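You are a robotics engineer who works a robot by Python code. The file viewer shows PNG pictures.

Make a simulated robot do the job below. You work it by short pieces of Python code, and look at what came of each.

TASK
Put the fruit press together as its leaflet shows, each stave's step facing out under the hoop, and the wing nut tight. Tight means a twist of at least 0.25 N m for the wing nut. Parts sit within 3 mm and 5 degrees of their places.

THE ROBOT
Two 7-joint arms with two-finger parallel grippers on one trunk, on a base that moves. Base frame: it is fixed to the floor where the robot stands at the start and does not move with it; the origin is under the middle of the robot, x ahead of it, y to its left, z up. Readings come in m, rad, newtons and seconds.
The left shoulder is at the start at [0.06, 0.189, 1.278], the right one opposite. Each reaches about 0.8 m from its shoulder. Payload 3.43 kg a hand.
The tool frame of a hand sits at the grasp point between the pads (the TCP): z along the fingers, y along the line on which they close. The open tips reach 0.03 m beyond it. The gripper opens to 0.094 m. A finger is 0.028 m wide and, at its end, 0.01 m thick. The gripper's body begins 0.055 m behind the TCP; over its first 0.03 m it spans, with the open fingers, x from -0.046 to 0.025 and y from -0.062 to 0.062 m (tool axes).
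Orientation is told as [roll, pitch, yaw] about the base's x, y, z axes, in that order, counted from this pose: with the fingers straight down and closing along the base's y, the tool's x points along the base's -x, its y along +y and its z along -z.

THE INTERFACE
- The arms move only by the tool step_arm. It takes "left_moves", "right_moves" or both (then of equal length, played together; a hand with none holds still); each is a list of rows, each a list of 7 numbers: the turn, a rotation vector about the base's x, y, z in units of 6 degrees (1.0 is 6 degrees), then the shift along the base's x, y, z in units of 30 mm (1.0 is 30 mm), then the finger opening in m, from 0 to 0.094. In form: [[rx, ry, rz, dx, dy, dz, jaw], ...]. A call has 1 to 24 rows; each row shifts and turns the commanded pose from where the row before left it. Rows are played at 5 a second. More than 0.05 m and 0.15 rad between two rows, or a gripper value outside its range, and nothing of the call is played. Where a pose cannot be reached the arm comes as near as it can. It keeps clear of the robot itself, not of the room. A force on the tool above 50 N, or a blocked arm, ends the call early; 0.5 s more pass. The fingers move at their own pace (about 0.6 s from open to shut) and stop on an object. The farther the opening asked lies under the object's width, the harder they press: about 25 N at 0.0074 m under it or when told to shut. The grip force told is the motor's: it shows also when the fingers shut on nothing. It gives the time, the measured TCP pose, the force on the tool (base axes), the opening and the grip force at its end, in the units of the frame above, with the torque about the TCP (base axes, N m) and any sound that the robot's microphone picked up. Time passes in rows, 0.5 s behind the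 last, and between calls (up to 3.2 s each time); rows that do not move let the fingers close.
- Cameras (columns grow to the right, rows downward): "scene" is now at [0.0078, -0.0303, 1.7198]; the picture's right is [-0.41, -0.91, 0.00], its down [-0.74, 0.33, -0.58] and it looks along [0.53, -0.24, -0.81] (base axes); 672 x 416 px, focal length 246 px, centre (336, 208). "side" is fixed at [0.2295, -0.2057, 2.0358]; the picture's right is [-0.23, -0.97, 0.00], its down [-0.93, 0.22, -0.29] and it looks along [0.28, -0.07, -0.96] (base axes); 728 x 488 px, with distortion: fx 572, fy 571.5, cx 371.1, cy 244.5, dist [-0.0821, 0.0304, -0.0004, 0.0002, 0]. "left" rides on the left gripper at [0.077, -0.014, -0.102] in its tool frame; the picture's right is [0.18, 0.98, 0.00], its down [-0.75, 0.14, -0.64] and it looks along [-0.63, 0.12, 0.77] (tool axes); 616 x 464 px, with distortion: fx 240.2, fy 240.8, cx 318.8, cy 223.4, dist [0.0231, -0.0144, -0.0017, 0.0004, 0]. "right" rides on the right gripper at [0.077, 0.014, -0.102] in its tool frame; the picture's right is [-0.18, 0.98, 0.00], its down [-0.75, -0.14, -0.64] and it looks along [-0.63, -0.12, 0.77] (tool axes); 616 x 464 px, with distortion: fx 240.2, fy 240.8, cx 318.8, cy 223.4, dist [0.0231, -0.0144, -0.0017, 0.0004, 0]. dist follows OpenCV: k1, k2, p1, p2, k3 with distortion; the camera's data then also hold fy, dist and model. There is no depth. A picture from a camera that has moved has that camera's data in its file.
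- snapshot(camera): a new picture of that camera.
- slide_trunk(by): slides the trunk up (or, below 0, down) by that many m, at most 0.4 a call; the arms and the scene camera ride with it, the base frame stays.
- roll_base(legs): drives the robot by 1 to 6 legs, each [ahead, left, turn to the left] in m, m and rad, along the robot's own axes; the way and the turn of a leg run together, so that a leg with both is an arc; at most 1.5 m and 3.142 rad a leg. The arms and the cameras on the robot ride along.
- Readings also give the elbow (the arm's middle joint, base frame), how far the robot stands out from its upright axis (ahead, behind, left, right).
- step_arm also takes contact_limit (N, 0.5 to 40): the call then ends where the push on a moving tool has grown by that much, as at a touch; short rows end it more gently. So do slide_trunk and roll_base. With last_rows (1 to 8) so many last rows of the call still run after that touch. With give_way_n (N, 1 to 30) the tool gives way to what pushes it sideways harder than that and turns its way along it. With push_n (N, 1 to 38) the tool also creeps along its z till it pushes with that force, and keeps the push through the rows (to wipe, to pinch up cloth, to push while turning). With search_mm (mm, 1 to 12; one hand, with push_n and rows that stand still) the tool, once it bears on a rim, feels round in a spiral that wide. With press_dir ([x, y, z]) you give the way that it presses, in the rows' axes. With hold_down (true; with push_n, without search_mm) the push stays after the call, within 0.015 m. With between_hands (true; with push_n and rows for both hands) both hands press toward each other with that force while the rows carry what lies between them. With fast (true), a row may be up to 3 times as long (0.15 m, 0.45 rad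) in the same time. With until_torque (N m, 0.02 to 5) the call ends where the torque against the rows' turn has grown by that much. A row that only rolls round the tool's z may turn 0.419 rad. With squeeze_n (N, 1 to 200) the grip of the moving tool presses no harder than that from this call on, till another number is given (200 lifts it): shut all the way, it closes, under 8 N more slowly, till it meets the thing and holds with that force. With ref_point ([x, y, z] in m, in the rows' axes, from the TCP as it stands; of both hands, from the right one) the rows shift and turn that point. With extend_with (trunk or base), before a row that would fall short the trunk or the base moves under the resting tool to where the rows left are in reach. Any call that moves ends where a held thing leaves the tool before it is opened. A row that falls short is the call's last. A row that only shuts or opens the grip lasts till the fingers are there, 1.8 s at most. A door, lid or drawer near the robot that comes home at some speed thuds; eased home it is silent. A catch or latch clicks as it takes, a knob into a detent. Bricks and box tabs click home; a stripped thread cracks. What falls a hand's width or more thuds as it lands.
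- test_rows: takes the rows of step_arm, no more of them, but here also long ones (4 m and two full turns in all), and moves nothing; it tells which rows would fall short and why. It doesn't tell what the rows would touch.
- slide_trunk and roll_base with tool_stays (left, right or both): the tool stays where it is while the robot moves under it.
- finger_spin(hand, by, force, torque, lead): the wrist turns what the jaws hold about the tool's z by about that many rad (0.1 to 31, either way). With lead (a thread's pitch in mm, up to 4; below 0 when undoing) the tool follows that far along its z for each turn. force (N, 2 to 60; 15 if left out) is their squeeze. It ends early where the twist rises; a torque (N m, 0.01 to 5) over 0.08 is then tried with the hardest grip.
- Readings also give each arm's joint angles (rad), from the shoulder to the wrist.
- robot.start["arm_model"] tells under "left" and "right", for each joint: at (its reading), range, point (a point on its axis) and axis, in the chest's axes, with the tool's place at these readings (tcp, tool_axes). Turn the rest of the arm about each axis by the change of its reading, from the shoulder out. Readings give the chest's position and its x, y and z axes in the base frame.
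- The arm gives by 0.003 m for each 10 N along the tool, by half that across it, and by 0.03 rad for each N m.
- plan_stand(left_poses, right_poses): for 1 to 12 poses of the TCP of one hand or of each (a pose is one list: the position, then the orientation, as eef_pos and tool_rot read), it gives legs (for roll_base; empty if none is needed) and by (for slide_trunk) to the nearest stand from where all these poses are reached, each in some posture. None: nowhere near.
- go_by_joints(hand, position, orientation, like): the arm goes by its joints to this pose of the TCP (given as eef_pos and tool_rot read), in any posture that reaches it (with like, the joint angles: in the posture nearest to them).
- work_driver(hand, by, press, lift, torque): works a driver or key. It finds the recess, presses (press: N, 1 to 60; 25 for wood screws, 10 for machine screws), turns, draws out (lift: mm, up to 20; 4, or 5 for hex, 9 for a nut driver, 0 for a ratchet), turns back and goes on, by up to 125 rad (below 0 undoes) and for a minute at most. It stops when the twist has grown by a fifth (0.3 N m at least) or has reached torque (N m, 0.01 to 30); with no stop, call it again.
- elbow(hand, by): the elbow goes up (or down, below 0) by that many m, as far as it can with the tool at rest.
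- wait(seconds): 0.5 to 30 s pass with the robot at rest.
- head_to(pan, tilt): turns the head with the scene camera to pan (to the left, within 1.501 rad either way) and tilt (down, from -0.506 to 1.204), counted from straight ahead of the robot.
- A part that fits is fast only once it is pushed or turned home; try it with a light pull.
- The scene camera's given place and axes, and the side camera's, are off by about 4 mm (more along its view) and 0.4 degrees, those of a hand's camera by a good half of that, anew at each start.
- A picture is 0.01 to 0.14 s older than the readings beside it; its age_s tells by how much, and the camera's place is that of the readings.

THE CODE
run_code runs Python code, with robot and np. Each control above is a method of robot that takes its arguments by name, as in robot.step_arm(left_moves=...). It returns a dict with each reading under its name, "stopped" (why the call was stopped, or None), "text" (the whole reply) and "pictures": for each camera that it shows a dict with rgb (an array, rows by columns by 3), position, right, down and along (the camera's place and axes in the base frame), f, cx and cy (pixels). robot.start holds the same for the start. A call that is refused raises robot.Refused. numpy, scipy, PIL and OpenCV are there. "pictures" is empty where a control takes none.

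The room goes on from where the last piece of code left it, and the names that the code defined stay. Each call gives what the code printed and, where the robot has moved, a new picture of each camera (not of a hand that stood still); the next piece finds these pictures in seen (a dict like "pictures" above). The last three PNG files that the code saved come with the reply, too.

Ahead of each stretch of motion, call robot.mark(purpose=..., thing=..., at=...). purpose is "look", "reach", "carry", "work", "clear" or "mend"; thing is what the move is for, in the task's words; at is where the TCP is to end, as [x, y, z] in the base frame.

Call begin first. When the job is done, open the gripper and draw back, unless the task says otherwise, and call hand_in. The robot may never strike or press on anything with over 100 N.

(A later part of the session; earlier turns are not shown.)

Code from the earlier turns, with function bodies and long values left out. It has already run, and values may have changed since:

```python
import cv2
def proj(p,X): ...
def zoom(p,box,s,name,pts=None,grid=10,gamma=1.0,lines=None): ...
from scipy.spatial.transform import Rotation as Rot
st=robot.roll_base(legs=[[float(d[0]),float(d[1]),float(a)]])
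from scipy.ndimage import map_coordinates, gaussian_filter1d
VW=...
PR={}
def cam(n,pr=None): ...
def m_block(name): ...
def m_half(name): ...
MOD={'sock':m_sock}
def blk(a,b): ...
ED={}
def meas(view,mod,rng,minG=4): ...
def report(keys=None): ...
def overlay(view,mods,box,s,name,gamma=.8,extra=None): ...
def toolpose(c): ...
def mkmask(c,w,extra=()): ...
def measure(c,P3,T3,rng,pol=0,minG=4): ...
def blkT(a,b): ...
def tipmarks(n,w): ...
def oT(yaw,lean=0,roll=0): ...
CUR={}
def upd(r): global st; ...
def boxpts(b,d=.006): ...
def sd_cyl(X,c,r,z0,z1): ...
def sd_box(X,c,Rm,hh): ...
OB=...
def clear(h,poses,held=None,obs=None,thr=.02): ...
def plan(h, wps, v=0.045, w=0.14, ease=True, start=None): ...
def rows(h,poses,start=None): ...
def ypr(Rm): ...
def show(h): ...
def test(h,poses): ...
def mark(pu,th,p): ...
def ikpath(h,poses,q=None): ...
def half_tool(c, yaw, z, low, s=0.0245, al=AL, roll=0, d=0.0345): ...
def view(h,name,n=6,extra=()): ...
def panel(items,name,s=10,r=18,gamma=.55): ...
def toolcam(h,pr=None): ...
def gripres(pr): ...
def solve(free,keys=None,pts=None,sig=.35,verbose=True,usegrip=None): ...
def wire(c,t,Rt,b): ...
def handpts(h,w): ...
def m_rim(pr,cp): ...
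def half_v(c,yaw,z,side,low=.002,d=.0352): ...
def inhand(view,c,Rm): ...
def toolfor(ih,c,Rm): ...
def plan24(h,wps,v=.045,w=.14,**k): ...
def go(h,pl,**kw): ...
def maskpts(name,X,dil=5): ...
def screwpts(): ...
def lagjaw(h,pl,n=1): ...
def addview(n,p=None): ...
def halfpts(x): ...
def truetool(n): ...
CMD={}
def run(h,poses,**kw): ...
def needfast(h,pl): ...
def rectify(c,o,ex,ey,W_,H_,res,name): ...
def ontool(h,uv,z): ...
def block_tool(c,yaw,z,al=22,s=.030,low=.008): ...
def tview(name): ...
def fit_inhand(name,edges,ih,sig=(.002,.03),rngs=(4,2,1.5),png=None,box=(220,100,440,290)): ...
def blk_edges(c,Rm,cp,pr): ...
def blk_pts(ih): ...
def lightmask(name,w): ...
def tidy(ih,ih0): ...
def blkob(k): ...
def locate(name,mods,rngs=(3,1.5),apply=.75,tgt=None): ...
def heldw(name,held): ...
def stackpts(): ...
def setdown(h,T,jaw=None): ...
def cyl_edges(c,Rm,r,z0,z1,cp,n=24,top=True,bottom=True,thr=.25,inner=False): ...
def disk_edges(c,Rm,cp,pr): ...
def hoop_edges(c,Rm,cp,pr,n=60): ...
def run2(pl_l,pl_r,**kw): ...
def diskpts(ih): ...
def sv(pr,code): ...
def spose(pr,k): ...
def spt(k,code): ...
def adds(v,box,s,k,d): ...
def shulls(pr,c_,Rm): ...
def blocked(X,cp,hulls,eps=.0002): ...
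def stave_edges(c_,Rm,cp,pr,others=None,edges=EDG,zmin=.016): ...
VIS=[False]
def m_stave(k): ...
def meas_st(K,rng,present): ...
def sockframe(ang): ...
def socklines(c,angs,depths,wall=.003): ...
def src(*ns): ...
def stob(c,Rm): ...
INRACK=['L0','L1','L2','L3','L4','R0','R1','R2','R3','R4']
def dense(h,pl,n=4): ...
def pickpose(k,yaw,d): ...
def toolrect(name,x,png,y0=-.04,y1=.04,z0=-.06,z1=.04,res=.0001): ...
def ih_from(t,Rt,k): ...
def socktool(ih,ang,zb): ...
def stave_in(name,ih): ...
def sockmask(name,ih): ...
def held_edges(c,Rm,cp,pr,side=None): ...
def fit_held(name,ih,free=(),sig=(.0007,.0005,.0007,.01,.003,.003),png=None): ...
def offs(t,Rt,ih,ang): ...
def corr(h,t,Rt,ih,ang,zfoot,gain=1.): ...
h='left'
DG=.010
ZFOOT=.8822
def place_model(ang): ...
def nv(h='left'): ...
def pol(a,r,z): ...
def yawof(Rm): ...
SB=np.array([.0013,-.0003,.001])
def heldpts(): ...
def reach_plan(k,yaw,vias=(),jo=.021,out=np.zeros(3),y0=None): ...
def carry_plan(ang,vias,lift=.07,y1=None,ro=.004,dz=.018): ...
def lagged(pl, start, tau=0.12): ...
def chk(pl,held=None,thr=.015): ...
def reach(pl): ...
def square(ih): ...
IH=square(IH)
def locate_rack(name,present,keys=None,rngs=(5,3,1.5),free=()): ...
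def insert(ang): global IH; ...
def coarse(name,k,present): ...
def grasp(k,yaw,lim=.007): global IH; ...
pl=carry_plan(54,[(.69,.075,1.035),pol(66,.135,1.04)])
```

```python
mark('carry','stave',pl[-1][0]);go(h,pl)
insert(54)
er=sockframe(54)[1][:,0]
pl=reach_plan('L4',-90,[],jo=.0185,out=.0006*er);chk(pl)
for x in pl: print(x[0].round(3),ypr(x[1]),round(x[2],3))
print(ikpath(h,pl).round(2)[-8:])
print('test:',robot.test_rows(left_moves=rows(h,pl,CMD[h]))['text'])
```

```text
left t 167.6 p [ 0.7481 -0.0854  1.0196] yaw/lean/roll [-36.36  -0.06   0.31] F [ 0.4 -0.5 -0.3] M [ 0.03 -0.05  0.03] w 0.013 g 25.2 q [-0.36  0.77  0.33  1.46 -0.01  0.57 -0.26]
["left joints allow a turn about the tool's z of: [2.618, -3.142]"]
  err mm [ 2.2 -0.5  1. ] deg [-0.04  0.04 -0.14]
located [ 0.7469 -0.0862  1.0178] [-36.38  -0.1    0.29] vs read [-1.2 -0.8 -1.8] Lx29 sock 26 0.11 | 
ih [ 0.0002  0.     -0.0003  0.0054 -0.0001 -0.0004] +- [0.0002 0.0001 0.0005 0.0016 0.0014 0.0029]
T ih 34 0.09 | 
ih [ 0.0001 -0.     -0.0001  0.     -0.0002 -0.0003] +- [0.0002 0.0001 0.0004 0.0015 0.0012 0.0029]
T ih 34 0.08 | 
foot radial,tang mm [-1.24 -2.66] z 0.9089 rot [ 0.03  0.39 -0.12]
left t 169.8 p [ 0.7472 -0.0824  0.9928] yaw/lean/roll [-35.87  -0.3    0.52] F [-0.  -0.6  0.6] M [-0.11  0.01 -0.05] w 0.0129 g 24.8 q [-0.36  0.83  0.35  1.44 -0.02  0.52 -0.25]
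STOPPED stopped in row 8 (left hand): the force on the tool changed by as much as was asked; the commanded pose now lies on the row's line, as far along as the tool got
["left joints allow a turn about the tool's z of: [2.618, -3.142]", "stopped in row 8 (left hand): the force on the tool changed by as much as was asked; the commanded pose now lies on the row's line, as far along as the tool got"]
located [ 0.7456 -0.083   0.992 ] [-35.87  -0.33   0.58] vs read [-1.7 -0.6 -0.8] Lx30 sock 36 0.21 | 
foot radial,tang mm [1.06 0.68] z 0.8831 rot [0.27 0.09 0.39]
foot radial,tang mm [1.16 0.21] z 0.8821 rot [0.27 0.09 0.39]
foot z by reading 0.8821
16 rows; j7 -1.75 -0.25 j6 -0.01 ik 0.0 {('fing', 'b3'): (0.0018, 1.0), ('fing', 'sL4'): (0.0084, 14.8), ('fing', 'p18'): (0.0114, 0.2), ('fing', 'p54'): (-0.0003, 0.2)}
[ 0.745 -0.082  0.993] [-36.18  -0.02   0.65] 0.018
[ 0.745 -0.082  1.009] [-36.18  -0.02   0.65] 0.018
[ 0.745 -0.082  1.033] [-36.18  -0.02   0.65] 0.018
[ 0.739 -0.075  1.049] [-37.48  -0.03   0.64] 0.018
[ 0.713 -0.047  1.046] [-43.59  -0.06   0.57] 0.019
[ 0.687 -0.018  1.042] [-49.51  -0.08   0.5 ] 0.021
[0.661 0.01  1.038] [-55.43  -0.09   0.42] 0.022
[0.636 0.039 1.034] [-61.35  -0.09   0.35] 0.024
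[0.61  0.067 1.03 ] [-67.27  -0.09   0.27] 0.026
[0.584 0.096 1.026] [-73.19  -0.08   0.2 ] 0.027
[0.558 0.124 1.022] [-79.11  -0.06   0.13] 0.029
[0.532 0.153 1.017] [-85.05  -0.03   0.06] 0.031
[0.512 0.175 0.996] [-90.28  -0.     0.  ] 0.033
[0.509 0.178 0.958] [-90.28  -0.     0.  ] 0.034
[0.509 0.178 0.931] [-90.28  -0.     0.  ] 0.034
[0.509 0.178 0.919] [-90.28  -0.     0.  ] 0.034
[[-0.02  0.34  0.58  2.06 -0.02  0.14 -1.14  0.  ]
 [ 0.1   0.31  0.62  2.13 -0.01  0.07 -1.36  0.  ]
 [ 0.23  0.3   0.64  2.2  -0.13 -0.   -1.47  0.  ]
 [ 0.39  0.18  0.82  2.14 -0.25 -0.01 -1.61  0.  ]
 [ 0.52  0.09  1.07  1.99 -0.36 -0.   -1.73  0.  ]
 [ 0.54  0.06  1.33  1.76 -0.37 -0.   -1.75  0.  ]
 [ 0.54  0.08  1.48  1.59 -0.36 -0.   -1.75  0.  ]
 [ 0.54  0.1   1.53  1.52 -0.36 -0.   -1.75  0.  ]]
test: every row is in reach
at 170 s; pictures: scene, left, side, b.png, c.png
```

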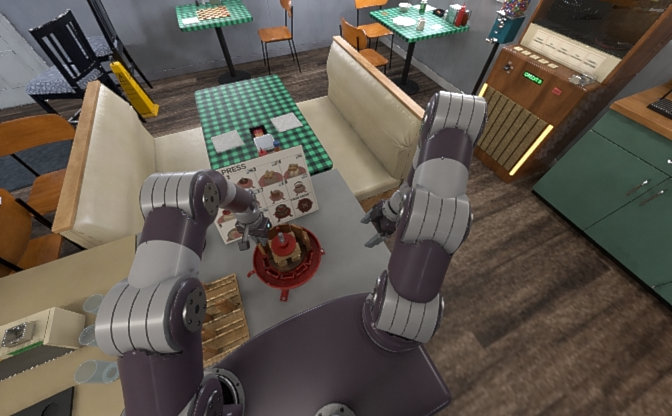

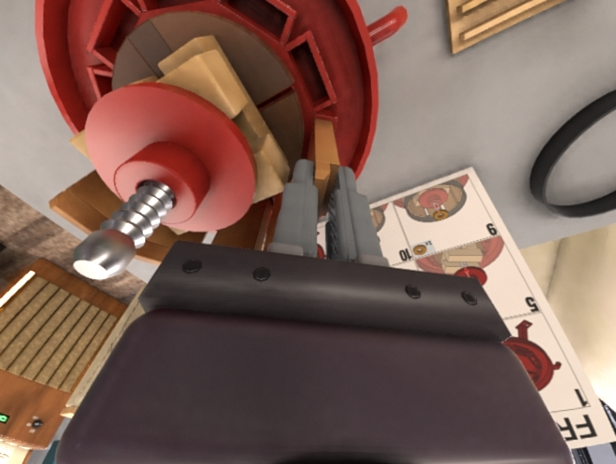

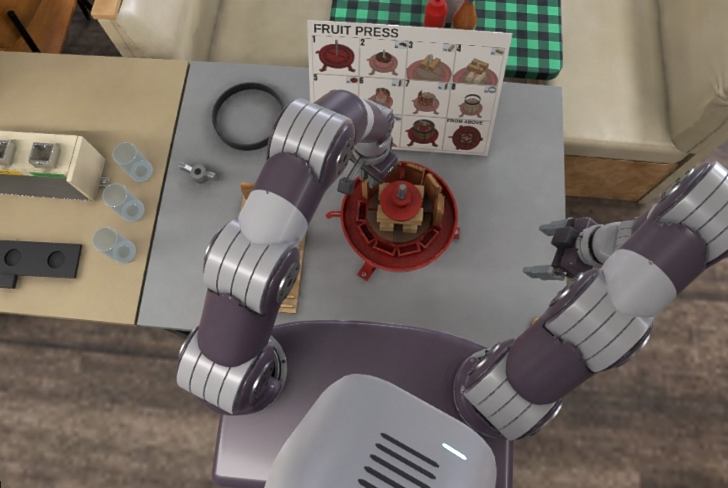

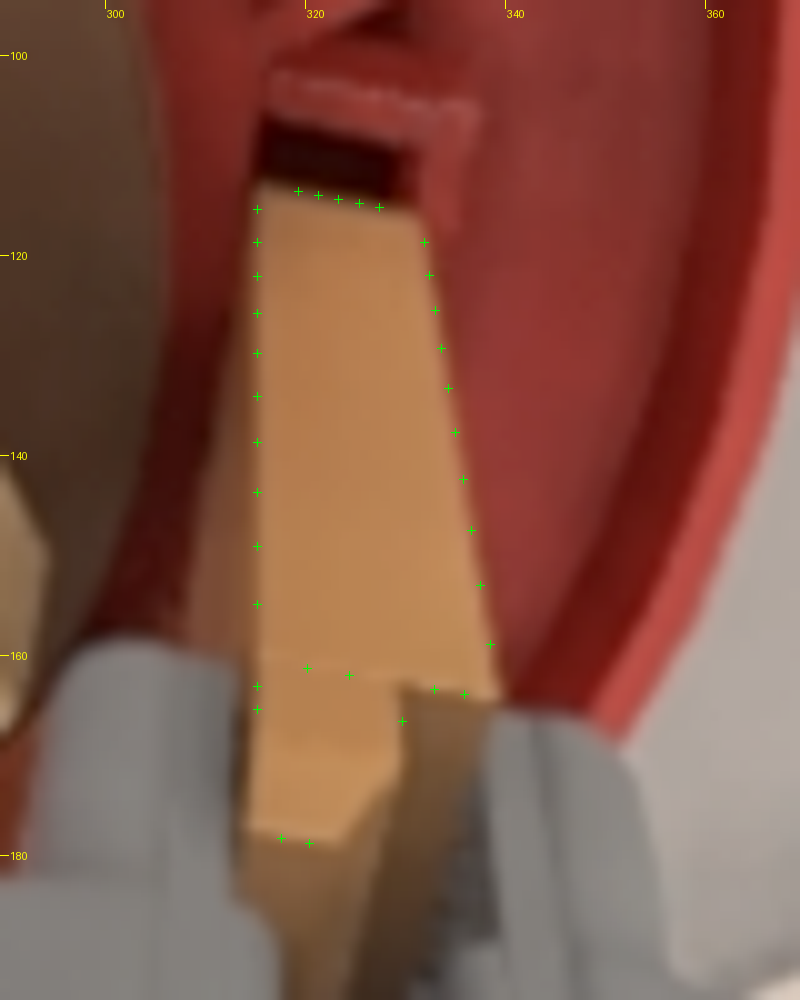

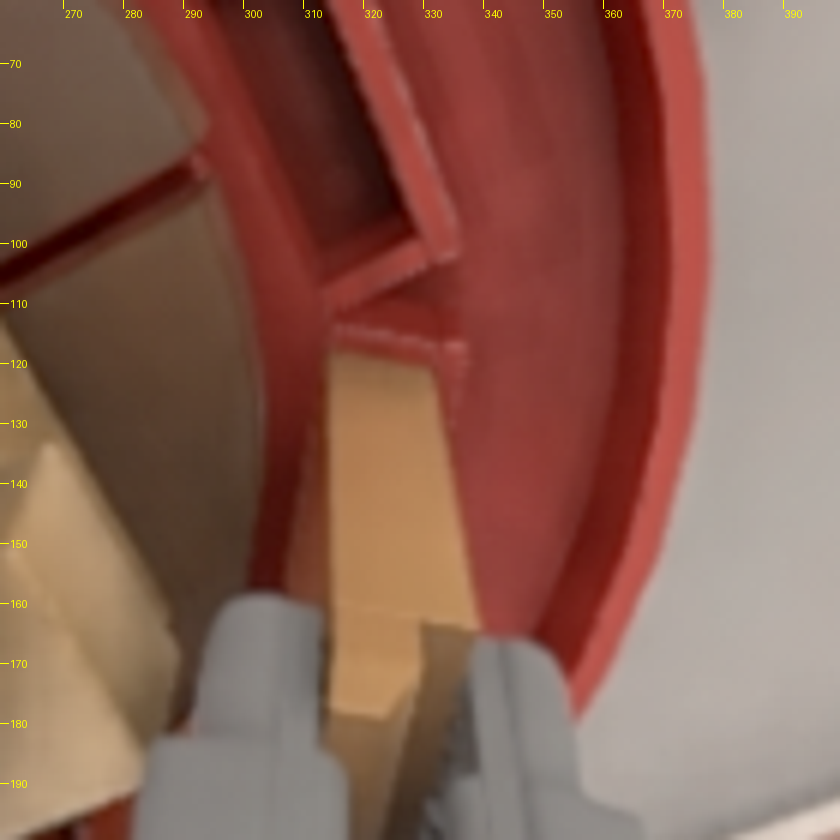

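```python
pl=reach_plan('L4',-90,[],jo=.0185)
reach(pl)
grasp('L4',-90)
pl=carry_plan(90,[(.53,.085,1.04),pol(102,.135,1.04)]);chk(pl,heldpts(),thr=.025)
for x in pl: print(x[0].round(3),ypr(x[1]),round(x[2],3))
```

```text
left t 170.4 p [ 0.746  -0.0811  0.9906] yaw/lean/roll [-35.82  -0.26   0.59] F [1.1 0.4 0. ] M [0.01 0.03 0.01] w 0.018 g 0.1 q [-0.36  0.83  0.35  1.44 -0.02  0.52 -0.24]
['left_mean force: [-0.15, -0.06, 0.09]', 'right_mean force: [0.01, 0.09, -0.35]', "left joints allow a turn about the tool's z of: [2.618, -3.142]"]
  err mm [ 1.   1.8 -2.3] deg [0.09 0.22 0.37]
left t 174.0 p [0.5101 0.1797 0.9189] yaw/lean/roll [-90.41  -0.02  -0.05] F [-0.3 -0.3  0.4] M [-0.02 -0.01  0.01] w 0.034 g 0.0 q [ 0.53  0.41  1.12  1.8   0.01 -0.18 -2.12]
["left joints allow a turn about the tool's z of: [0.873, -5.061]"]
  err mm [ 0.7  1.5 -0.1] deg [ 0.02  0.05 -0.14]
coarse [23.7474 -0.0005  0.001 ] next far [18.9471 -0.0035 -0.004 ]
located [0.5104 0.1792 0.9186] [-90.49   0.04  -0.16] vs read [ 0.3 -0.4 -0.3] Lx31 sL4 42 0.26 | 
shift mm [-1.5 -0.   0.4]
left t 175.7 p [0.5093 0.1778 0.9193] yaw/lean/roll [-90.42  -0.03   0.18] F [-0.3  0.1  0. ] M [ 0.09 -0.    0.01] w 0.0128 g 24.9 q [ 0.54  0.41  1.12  1.8  -0.01 -0.2  -2.1 ]
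['left_mean force: [0.03, 0.06, 0.17]', 'right_mean force: [-0.06, 0.08, 0.09]', "left joints allow a turn about the tool's z of: [3.665, -5.061]"]
  err mm [ 0.4 -1.4  0.3] deg [ 0.03 -0.18 -0.14]
ih [-0.0013 -0.0001 -0.0007  0.0037 -0.0027 -0.0001] +- [0.0002 0.0001 0.0005 0.0016 0.0014 0.0029]
T ih 30 0.15 | 
ih [0.0019 0.     0.1071] [ 0.0004 -0.0004  0.1065]
17 rows; j7 -2.11 0.37 j6 -0.16 ik 0.0001 {('fing', 'b3'): (0.024, 17.0), ('fing', 'b4'): (0.0244, 17.0), ('fing', 'disk'): (0.0219, 17.0), ('fing', 'p54'): (0.0115, 17.0), ('held', 'table'): (0.0078, 0.2), ('held', 'tray'): (0.0059, 17.0), ('held', 'rack'): (-0.0139, 0.2), ('held', 'halves'): (0.0036, 17.0), ('held', 'p54'): (0.0074, 17.0)}
[0.509 0.179 0.94 ] [-90.33  -0.01   0.07] 0.0
[0.509 0.177 0.975] [-90.33  -0.01   0.07] 0.0
[0.512 0.163 0.996] [-85.01  -0.01   0.06] 0.0
[0.517 0.143 1.008] [-77.2   -0.     0.05] 0.0
[0.522 0.122 1.02 ] [-69.4    0.     0.03] 0.0
[0.527 0.102 1.03 ] [-61.6    0.     0.01] 0.0
[0.538 0.084 1.037] [-53.79  -0.     0.  ] 0.0
[0.554 0.068 1.04 ] [-45.99  -0.     0.  ] 0.0
[0.574 0.054 1.04 ] [-38.18  -0.     0.  ] 0.0
[0.594 0.04  1.04 ] [-30.38  -0.     0.  ] 0.0
[0.614 0.025 1.04 ] [-22.58  -0.     0.  ] 0.0
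[0.634 0.011 1.04 ] [-14.77  -0.     0.  ] 0.0
[ 0.653 -0.003  1.04 ] [-6.97 -0.    0.  ] 0.0
[ 0.67  -0.02   1.039] [-0.2  -0.01  0.02] 0.0
[ 0.691 -0.048  1.037] [-0.2  -0.08  0.14] 0.0
[ 0.701 -0.066  1.028] [-0.2  -0.12  0.21] 0.0
[ 0.701 -0.069  1.017] [-0.2  -0.12  0.21] 0.0
at 176 s; pictures: scene, left, side, c.png, a.png
```

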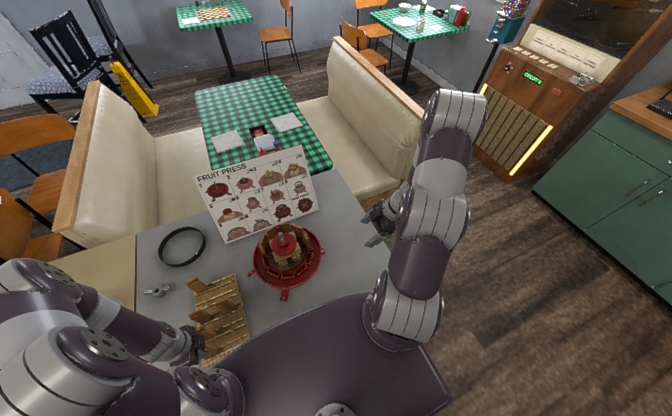

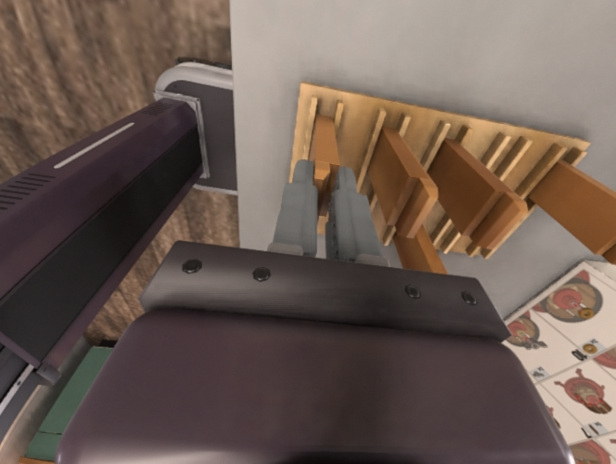

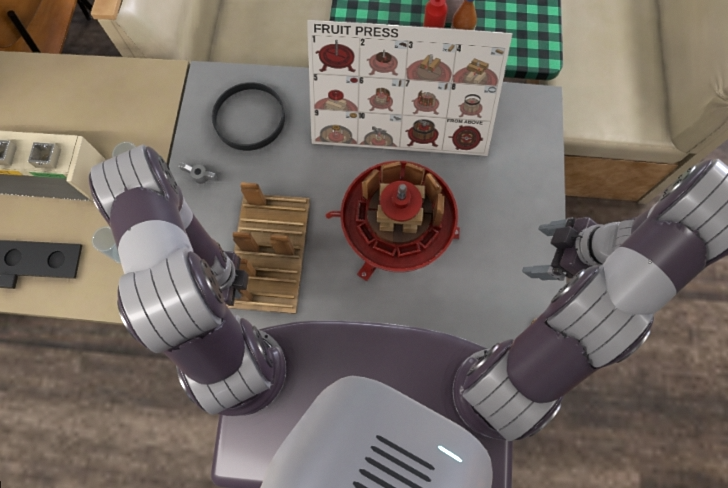

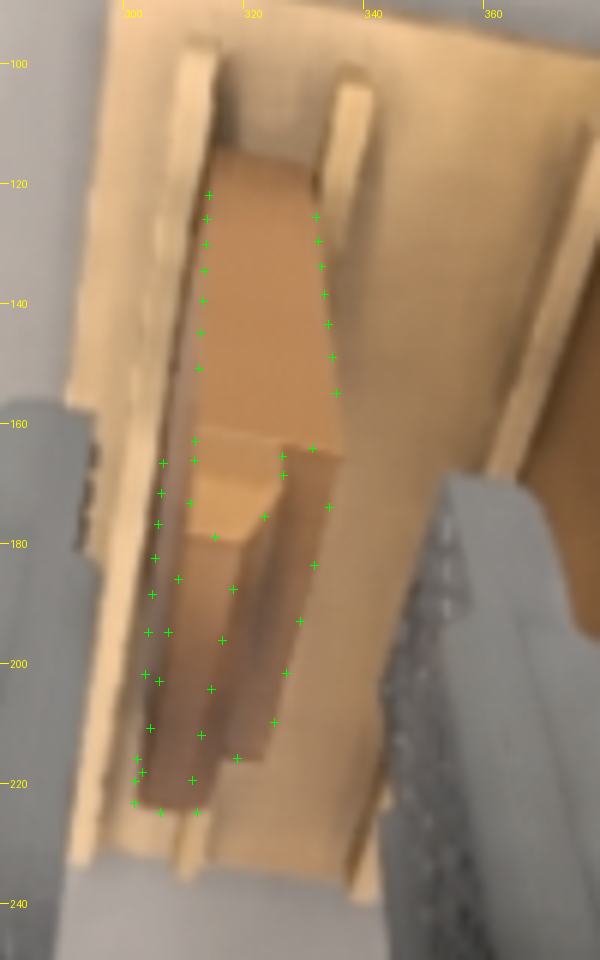

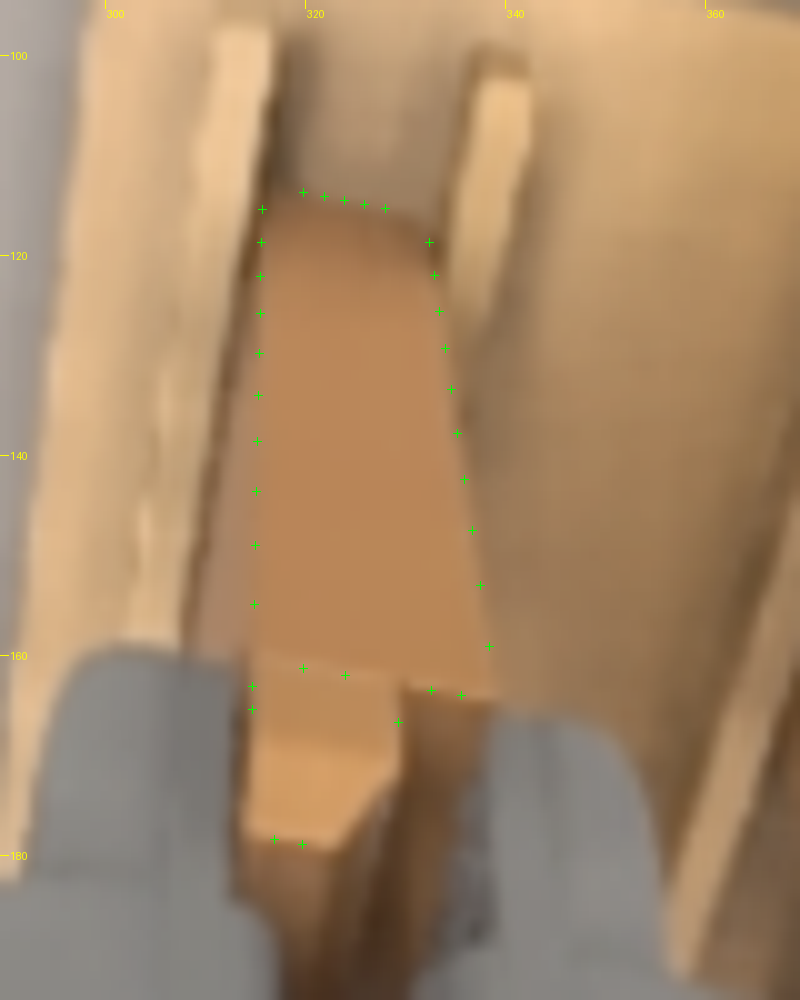

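```python
tx=robot.test_rows(left_moves=rows(h,pl,CMD[h]))['text'];print(tx);assert 'every row is in reach' in tx
mark('carry','stave',pl[-1][0]);go(h,pl)
insert(90)
pl=reach_plan('L0',90,[],out=np.array([0,0,.001]));chk(pl)
for x in pl: print(x[0].round(3),ypr(x[1]),round(x[2],3))
```

```text
every row is in reach
left t 179.5 p [ 0.7005 -0.0701  1.0173] yaw/lean/roll [-0.25  0.07  0.15] F [-0.8 -0.1 -0.3] M [ 0.    0.   -0.02] w 0.0128 g 25.0 q [-0.37  0.64  0.41  1.66 -0.01  0.43  0.37]
["left joints allow a turn about the tool's z of: [3.316, -2.618]"]
  err mm [-0.2 -1.6 -0.1] deg [-0.06 -0.19 -0.05]
located [ 0.7    -0.0701  1.0167] [-0.22  0.03  0.25] vs read [-0.5  0.  -0.6] Lx33 sock 36 0.19 | 
ih [-0.0001  0.0002 -0.0001  0.0066  0.0004  0.0005] +- [0.0002 0.0001 0.0005 0.0015 0.0015 0.0029]
T ih 32 0.09 | 
ih [-0.      0.      0.      0.0001  0.0001  0.0004] +- [0.0002 0.0001 0.0004 0.0015 0.0012 0.0029]
T ih 32 0.08 | 
foot radial,tang mm [-1.88 -0.72] z 0.9090 rot [-0.11  0.34 -0.07]
left t 181.6 p [ 0.7008 -0.0691  0.9925] yaw/lean/roll [-0.14 -0.48  0.42] F [ 0.3 -0.2 -0.3] M [ 0.   -0.04  0.01] w 0.0128 g 24.8 q [-0.37  0.71  0.43  1.62 -0.01  0.39  0.38]
STOPPED stopped in row 8 (left hand): the force on the tool changed by as much as was asked; the commanded pose now lies on the row's line, as far along as the tool got
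["left joints allow a turn about the tool's z of: [3.316, -2.618]", "stopped in row 8 (left hand): the force on the tool changed by as much as was asked; the commanded pose now lies on the row's line, as far along as the tool got"]
located [ 0.7004 -0.0702  0.9903] [-0.15 -0.5   0.45] vs read [-0.4 -1.1 -2.2] Lx34 sock 23 0.12 | 
foot radial,tang mm [-1.62 -0.18] z 0.8826 rot [ 0.41  0.14 -0.  ]
foot radial,tang mm [-0.52 -0.02] z 0.8842 rot [ 0.41  0.14 -0.  ]
foot z by reading 0.8842
17 rows; j7 0.38 1.32 j6 0.34 ik 0.0 {('fing', 'b3'): (0.0125, 0.2), ('fing', 'b4'): (0.0134, 0.2), ('fing', 'disk'): (0.0138, 0.2), ('fing', 'sL0'): (0.0099, 15.8), ('fing', 'p54'): (0.0105, 0.2), ('fing', 'p90'): (0.0025, 1.0)}
[ 0.7   -0.068  0.993] [-0.16 -0.14  0.46] 0.021
[ 0.7   -0.068  1.009] [-0.16 -0.14  0.46] 0.021
[ 0.7   -0.068  1.033] [-0.16 -0.14  0.46] 0.021
[ 0.701 -0.061  1.049] [ 1.48 -0.13  0.45] 0.021
[ 0.704 -0.039  1.047] [10.44 -0.08  0.42] 0.021
[ 0.707 -0.014  1.043] [19.41 -0.05  0.39] 0.023
[0.711 0.01  1.04 ] [28.38 -0.01  0.34] 0.024
[0.714 0.034 1.036] [37.34  0.01  0.3 ] 0.025
[0.717 0.059 1.032] [46.31  0.03  0.25] 0.026
[0.721 0.083 1.028] [55.27  0.04  0.2 ] 0.028
[0.724 0.108 1.025] [64.24  0.04  0.14] 0.029
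[0.727 0.132 1.021] [73.2   0.03  0.09] 0.03
[0.731 0.154 1.015] [82.17  0.02  0.04] 0.032
[0.733 0.171 1.   ] [89.7 -0.   0. ] 0.033
[0.734 0.177 0.96 ] [89.7 -0.   0. ] 0.034
[0.734 0.177 0.931] [89.7 -0.   0. ] 0.034
[0.734 0.177 0.919] [89.7 -0.   0. ] 0.034
at 182 s; pictures: scene, left, side, b.png, c.png
```

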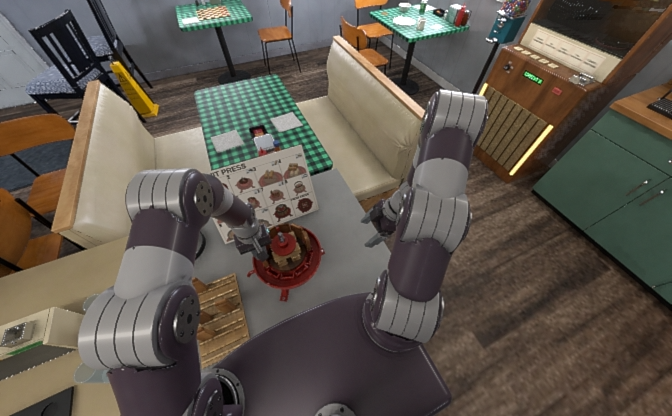

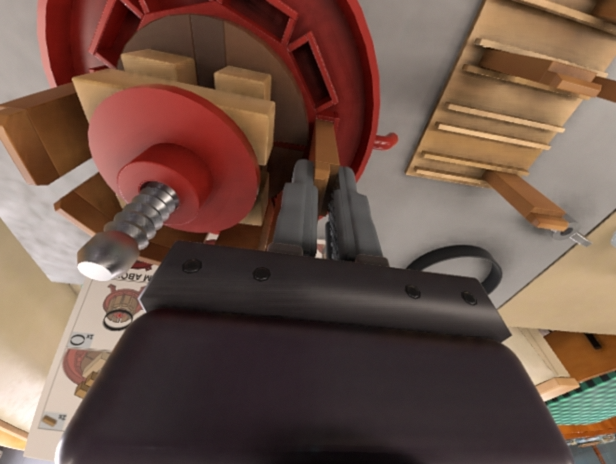

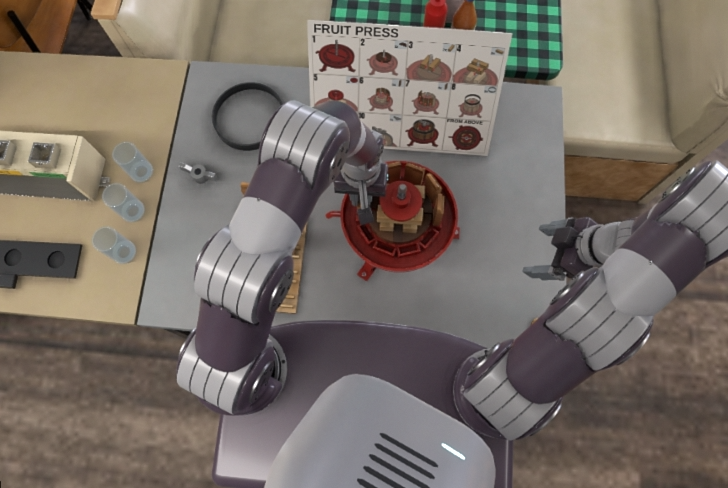

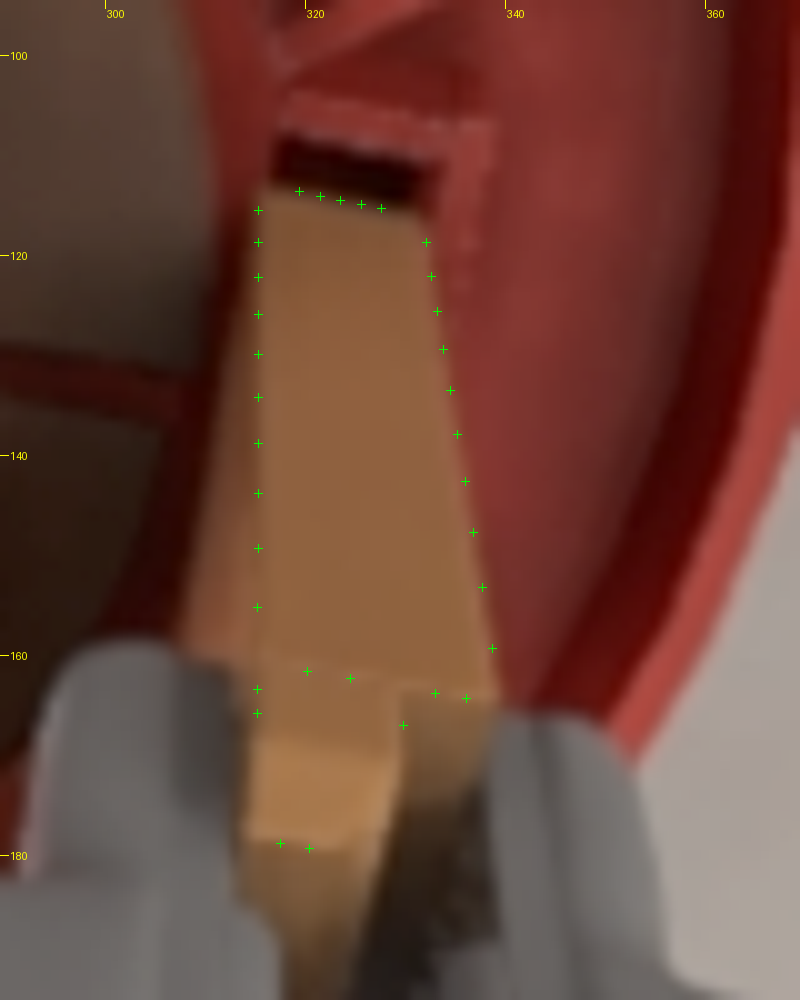

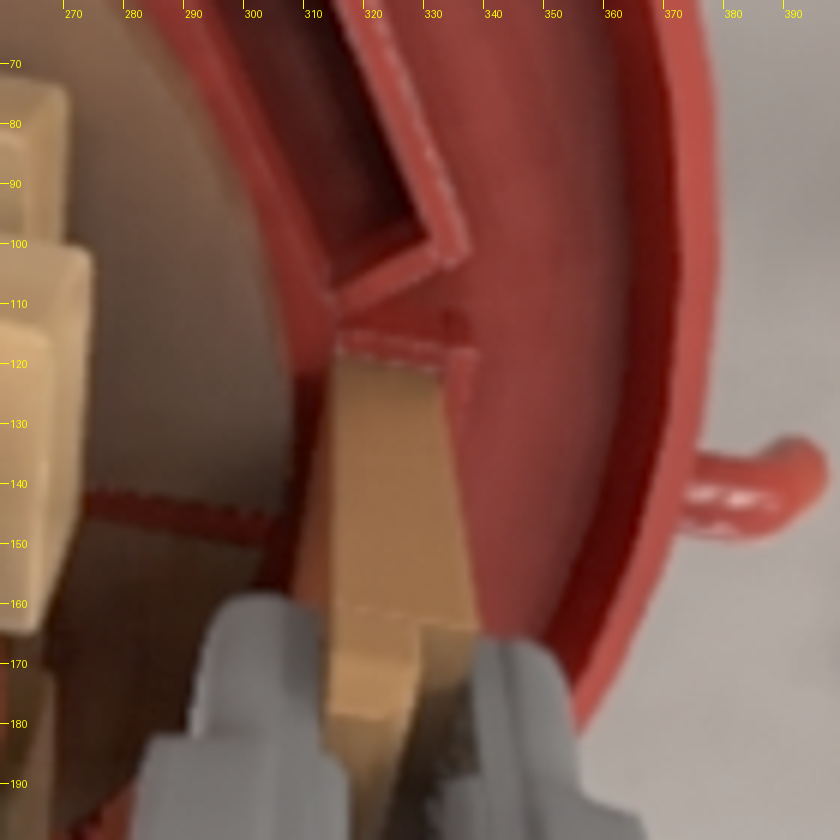

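```python
pl=reach_plan('R2',-90,[],out=np.array([0,0,.0005]));chk(pl)
reach(pl)
grasp('R2',-90)
pl=carry_plan(234,[(.595,.0,1.04),pol(180,.125,1.042),pol(222,.12,1.04)]);chk(pl,heldpts(),thr=.025)
for x in pl: print(x[0].round(3),ypr(x[1]),round(x[2],3))
```

```text
17 rows; j7 -1.7 0.38 j6 -0.05 ik 0.0 {('fing', 'b3'): (0.0125, 0.2), ('fing', 'b4'): (0.0134, 0.2), ('fing', 'disk'): (0.0138, 0.2), ('fing', 'sR2'): (0.0085, 17.0), ('fing', 'p54'): (0.0105, 0.2), ('fing', 'p90'): (0.0025, 1.0)}
left t 182.3 p [ 0.7003 -0.0688  0.9928] yaw/lean/roll [-0.14 -0.48  0.49] F [ 0.   0.9 -0.2] M [-0.02  0.   -0.01] w 0.0209 g 0.0 q [-0.37  0.7   0.43  1.62 -0.01  0.39  0.38]
["left joints allow a turn about the tool's z of: [3.316, -2.618]"]
  err mm [ 0.3 -1.1 -0.2] deg [0.04 0.34 0.03]
left t 186.2 p [0.6182 0.0985 0.9183] yaw/lean/roll [-90.42  -0.16  -0.16] F [-0.4 -0.   0.5] M [-0.   -0.03 -0.04] w 0.034 g 0.0 q [ 0.09  0.71  0.67  1.81  0.01 -0.04 -1.67]
["left joints allow a turn about the tool's z of: [4.189, -6.283]"]
  err mm [-2.2  1.  -0.6] deg [ 0.17  0.16 -0.23]
coarse [20.2562 -0.      0.    ] next far [14.1568 -0.002   0.004 ]
located [0.6178 0.0981 0.9181] [-90.48  -0.19  -0.14] vs read [-0.4 -0.5 -0.3] Lx35 sR2 49 0.22 | 
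shift mm [ 2.5 -0.5  0.9]
left t 187.4 p [0.621  0.0979 0.9197] yaw/lean/roll [-89.91   0.17  -0.08] F [ 0.   0.5 -0.3] M [ 0.    0.   -0.02] w 0.0131 g 25.3 q [ 0.09  0.73  0.63  1.83 -0.1  -0.04 -1.55]
['left_mean force: [0.21, -0.36, 0.06]', 'right_mean force: [0.16, -0.3, 0.15]', "left joints allow a turn about the tool's z of: [4.189, -4.538]"]
  err mm [0.7 0.3 0.7] deg [-0.17  0.08  0.28]
ih [ 0.0002  0.0002 -0.0001 -0.0011 -0.0008 -0.    ] +- [0.0002 0.0001 0.0005 0.0019 0.0014 0.0029]
T ih 30 0.12 | 
ih [0.0004 0.     0.1075] [0.0005 0.0003 0.1074]
15 rows; j7 -1.68 0.15 j6 -0.02 ik 0.0 {('fing', 'b4'): (0.0179, 15.0), ('fing', 'disk'): (0.0218, 15.0), ('fing', 'p-90'): (0.0122, 15.0), ('held', 'table'): (0.0071, 0.2), ('held', 'tray'): (0.0055, 15.0), ('held', 'rack'): (-0.0133, 0.2), ('held', 'halves'): (0.0032, 15.0), ('held', 'b2'): (0.0151, 15.0), ('held', 'b4'): (0.0128, 15.0), ('held', 'p-90'): (0.0077, 15.0)}
[0.621 0.098 0.94 ] [-90.07   0.07  -0.03] 0.0
[0.62  0.096 0.974] [-90.07   0.07  -0.03] 0.0
[0.615 0.077 1.   ] [-86.38   0.05  -0.03] 0.0
[0.608 0.048 1.015] [-81.13   0.03  -0.02] 0.0
[0.6   0.018 1.03 ] [-75.88   0.01  -0.01] 0.0
[ 0.593 -0.014  1.039] [-70.53  -0.     0.  ] 0.0
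[ 0.588 -0.047  1.041] [-65.26  -0.     0.  ] 0.0
[ 0.583 -0.081  1.041] [-60.03  -0.     0.  ] 0.0
[ 0.578 -0.115  1.042] [-54.81  -0.     0.  ] 0.0
[ 0.579 -0.148  1.042] [-49.43  -0.     0.  ] 0.0
[ 0.589 -0.181  1.041] [-44.07  -0.     0.  ] 0.0
[ 0.604 -0.211  1.04 ] [-38.44  -0.     0.  ] 0.0
[ 0.634 -0.22   1.038] [-36.2    0.06  -0.04] 0.0
[ 0.652 -0.213  1.028] [-36.2    0.1   -0.06] 0.0
[ 0.653 -0.211  1.018] [-36.2    0.1   -0.06] 0.0
at 187 s; pictures: scene, left, side, c.png, a.png
```

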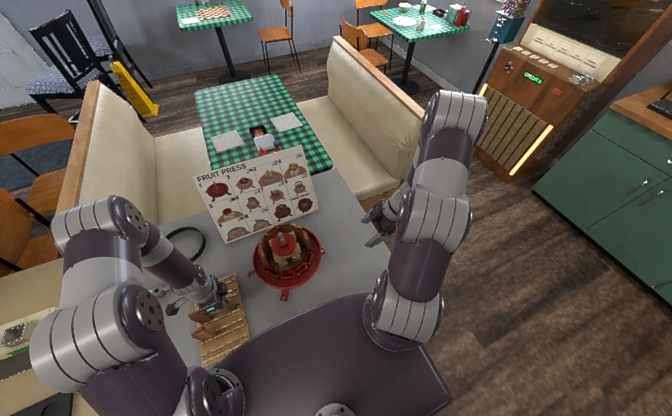

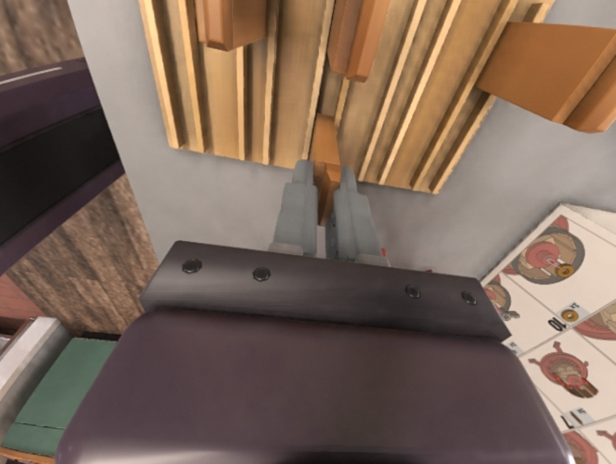

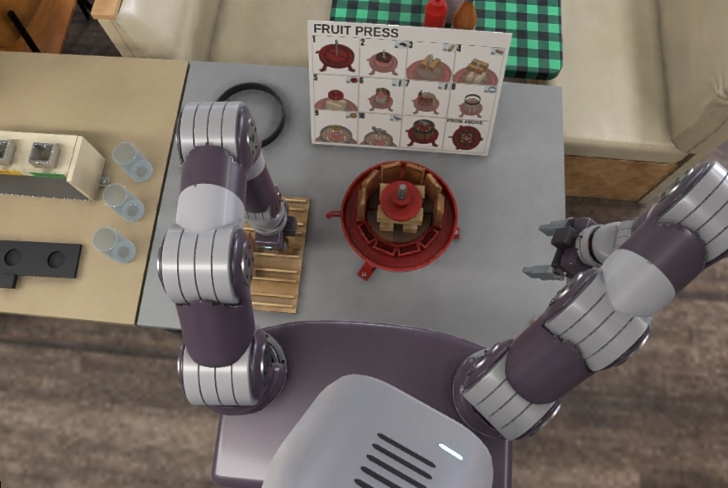

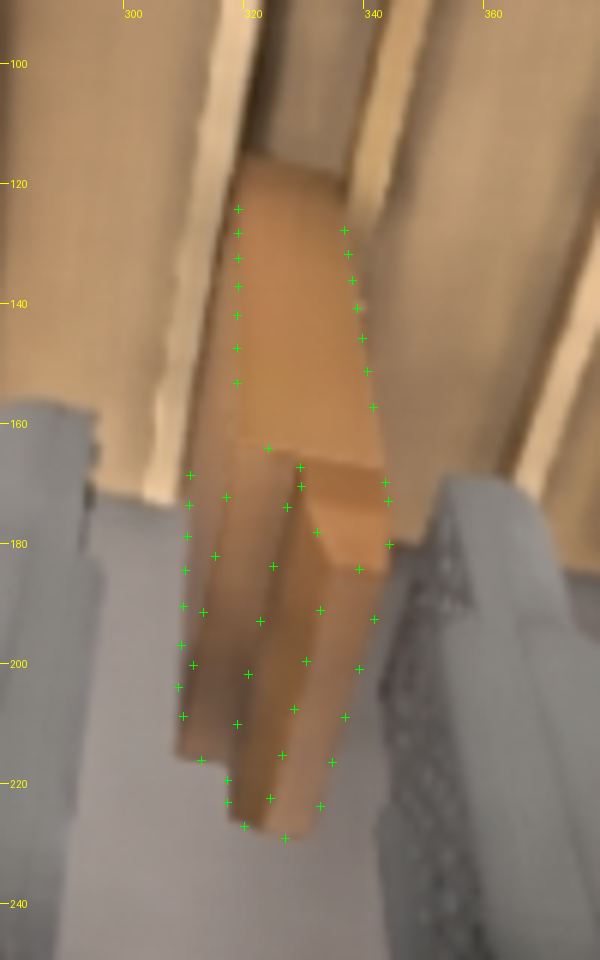

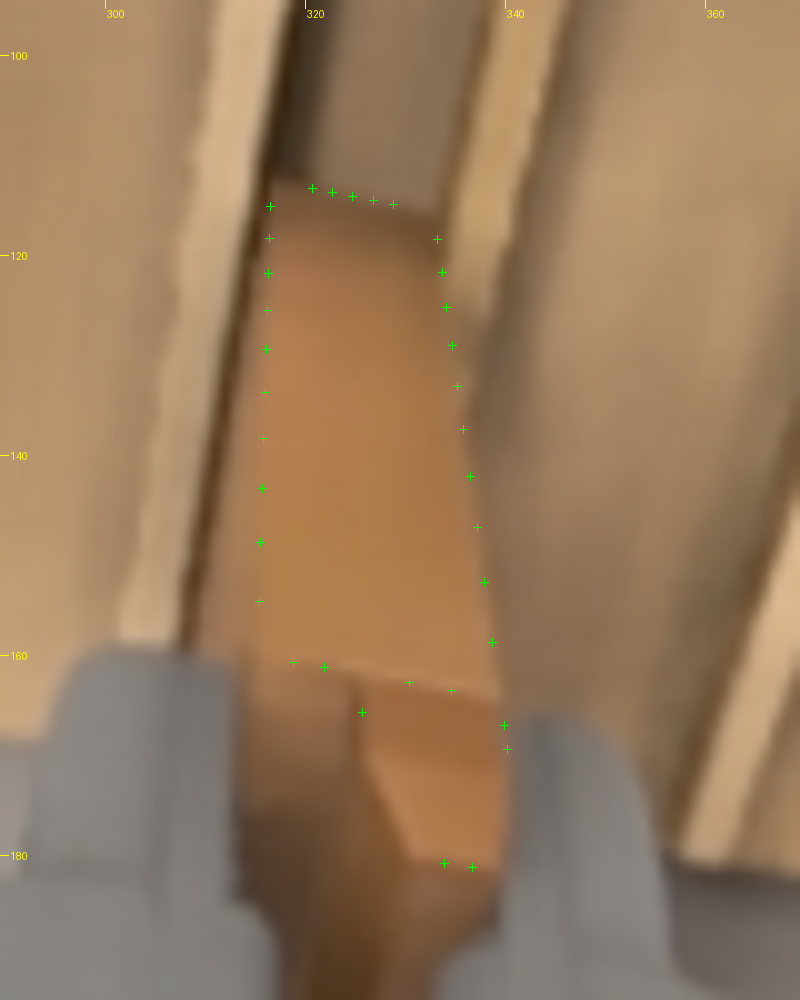

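```python
mark('carry','stave',pl[-1][0]);go(h,pl)
insert(234)
er=sockframe(234)[1][:,0]
pl=reach_plan('L3',-90,[(.60,-.13,1.055)],jo=.0185,out=.0005*er+[0,0,.0005]);chk(pl)
for x in pl: print(x[0].round(3),ypr(x[1]),round(x[2],3))
```

```text
left t 191.0 p [ 0.6554 -0.2131  1.0174] yaw/lean/roll [-36.48   0.31  -0.22] F [ 0.  -0.1 -0.2] M [ 0.01  0.   -0.01] w 0.0131 g 24.9 q [-0.72  0.9   0.05  1.71  0.01  0.48  0.08]
["left joints allow a turn about the tool's z of: [2.967, -2.793]"]
  err mm [ 2.1 -2.1 -0.5] deg [-0.26 -0.08 -0.28]
located [ 0.6545 -0.2129  1.0166] [-36.51   0.3   -0.18] vs read [-0.8  0.2 -0.9] Lx37 sock 48 0.21 | 
ih [ 0.0003 -0.0002 -0.0007 -0.0069  0.0005 -0.0008] +- [0.0002 0.0001 0.0005 0.0017 0.0015 0.0029]
T ih 33 0.13 | 
ih [ 0.0001 -0.     -0.0003 -0.0002 -0.0005 -0.0008] +- [0.0002 0.0001 0.0004 0.0017 0.0012 0.0029]
T ih 33 0.14 | 
foot radial,tang mm [0.17 2.77] z 0.9088 rot [ 0.2   0.29 -0.22]
left t 193.3 p [ 0.654  -0.2109  0.9899] yaw/lean/roll [-36.1    0.1   -0.35] F [-0.6 -1.5  0.1] M [-0.14  0.06 -0.02] w 0.0131 g 25.0 q [-0.71  0.95  0.08  1.68  0.02  0.43  0.08]
STOPPED stopped in row 8 (left hand): the force on the tool changed by as much as was asked; the commanded pose now lies on the row's line, as far along as the tool got
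["left joints allow a turn about the tool's z of: [2.967, -2.793]", "stopped in row 8 (left hand): the force on the tool changed by as much as was asked; the commanded pose now lies on the row's line, as far along as the tool got"]
located [ 0.6533 -0.2107  0.9896] [-36.11   0.07  -0.36] vs read [-0.7  0.2 -0.3] Lx38 sock 44 0.26 | 
foot radial,tang mm [-0.47  0.06] z 0.8819 rot [-0.03  0.1   0.19]
foot radial,tang mm [-0.42 -0.04] z 0.8813 rot [-0.03  0.1   0.19]
foot z by reading 0.8813
17 rows; j7 -1.98 0.08 j6 -0.13 ik 0.0001 {('fing', 'b4'): (0.0005, 0.5), ('fing', 'disk'): (0.0128, 0.2), ('fing', 'sL3'): (0.0085, 17.0), ('fing', 'p-90'): (0.0104, 0.2), ('fing', 'p234'): (0.0015, 0.2)}
[ 0.652 -0.21   0.99 ] [-36.13   0.03  -0.35] 0.018
[ 0.652 -0.21   1.006] [-36.13   0.03  -0.35] 0.018
[ 0.652 -0.21   1.03 ] [-36.13   0.03  -0.35] 0.018
[ 0.647 -0.202  1.049] [-37.33   0.03  -0.32] 0.018
[ 0.625 -0.168  1.052] [-42.73   0.02  -0.17] 0.019
[ 0.607 -0.133  1.053] [-48.05   0.    -0.02] 0.02
[ 0.596 -0.095  1.05 ] [-53.5  -0.    0. ] 0.022
[ 0.592 -0.056  1.045] [-58.79  -0.     0.  ] 0.023
[ 0.587 -0.016  1.04 ] [-64.05  -0.     0.  ] 0.025
[0.583 0.023 1.035] [-69.32  -0.     0.  ] 0.027
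[0.578 0.062 1.029] [-74.58  -0.     0.  ] 0.028
[0.574 0.101 1.024] [-79.85  -0.     0.  ] 0.03
[0.569 0.141 1.019] [-85.12  -0.     0.  ] 0.031
[0.565 0.173 0.998] [-90.06  -0.     0.  ] 0.033
[0.565 0.178 0.959] [-90.06  -0.     0.  ] 0.034
[0.565 0.178 0.931] [-90.06  -0.     0.  ] 0.034
[0.565 0.178 0.919] [-90.06  -0.     0.  ] 0.034
at 193 s; pictures: scene, left, side, b.png, c.png
```

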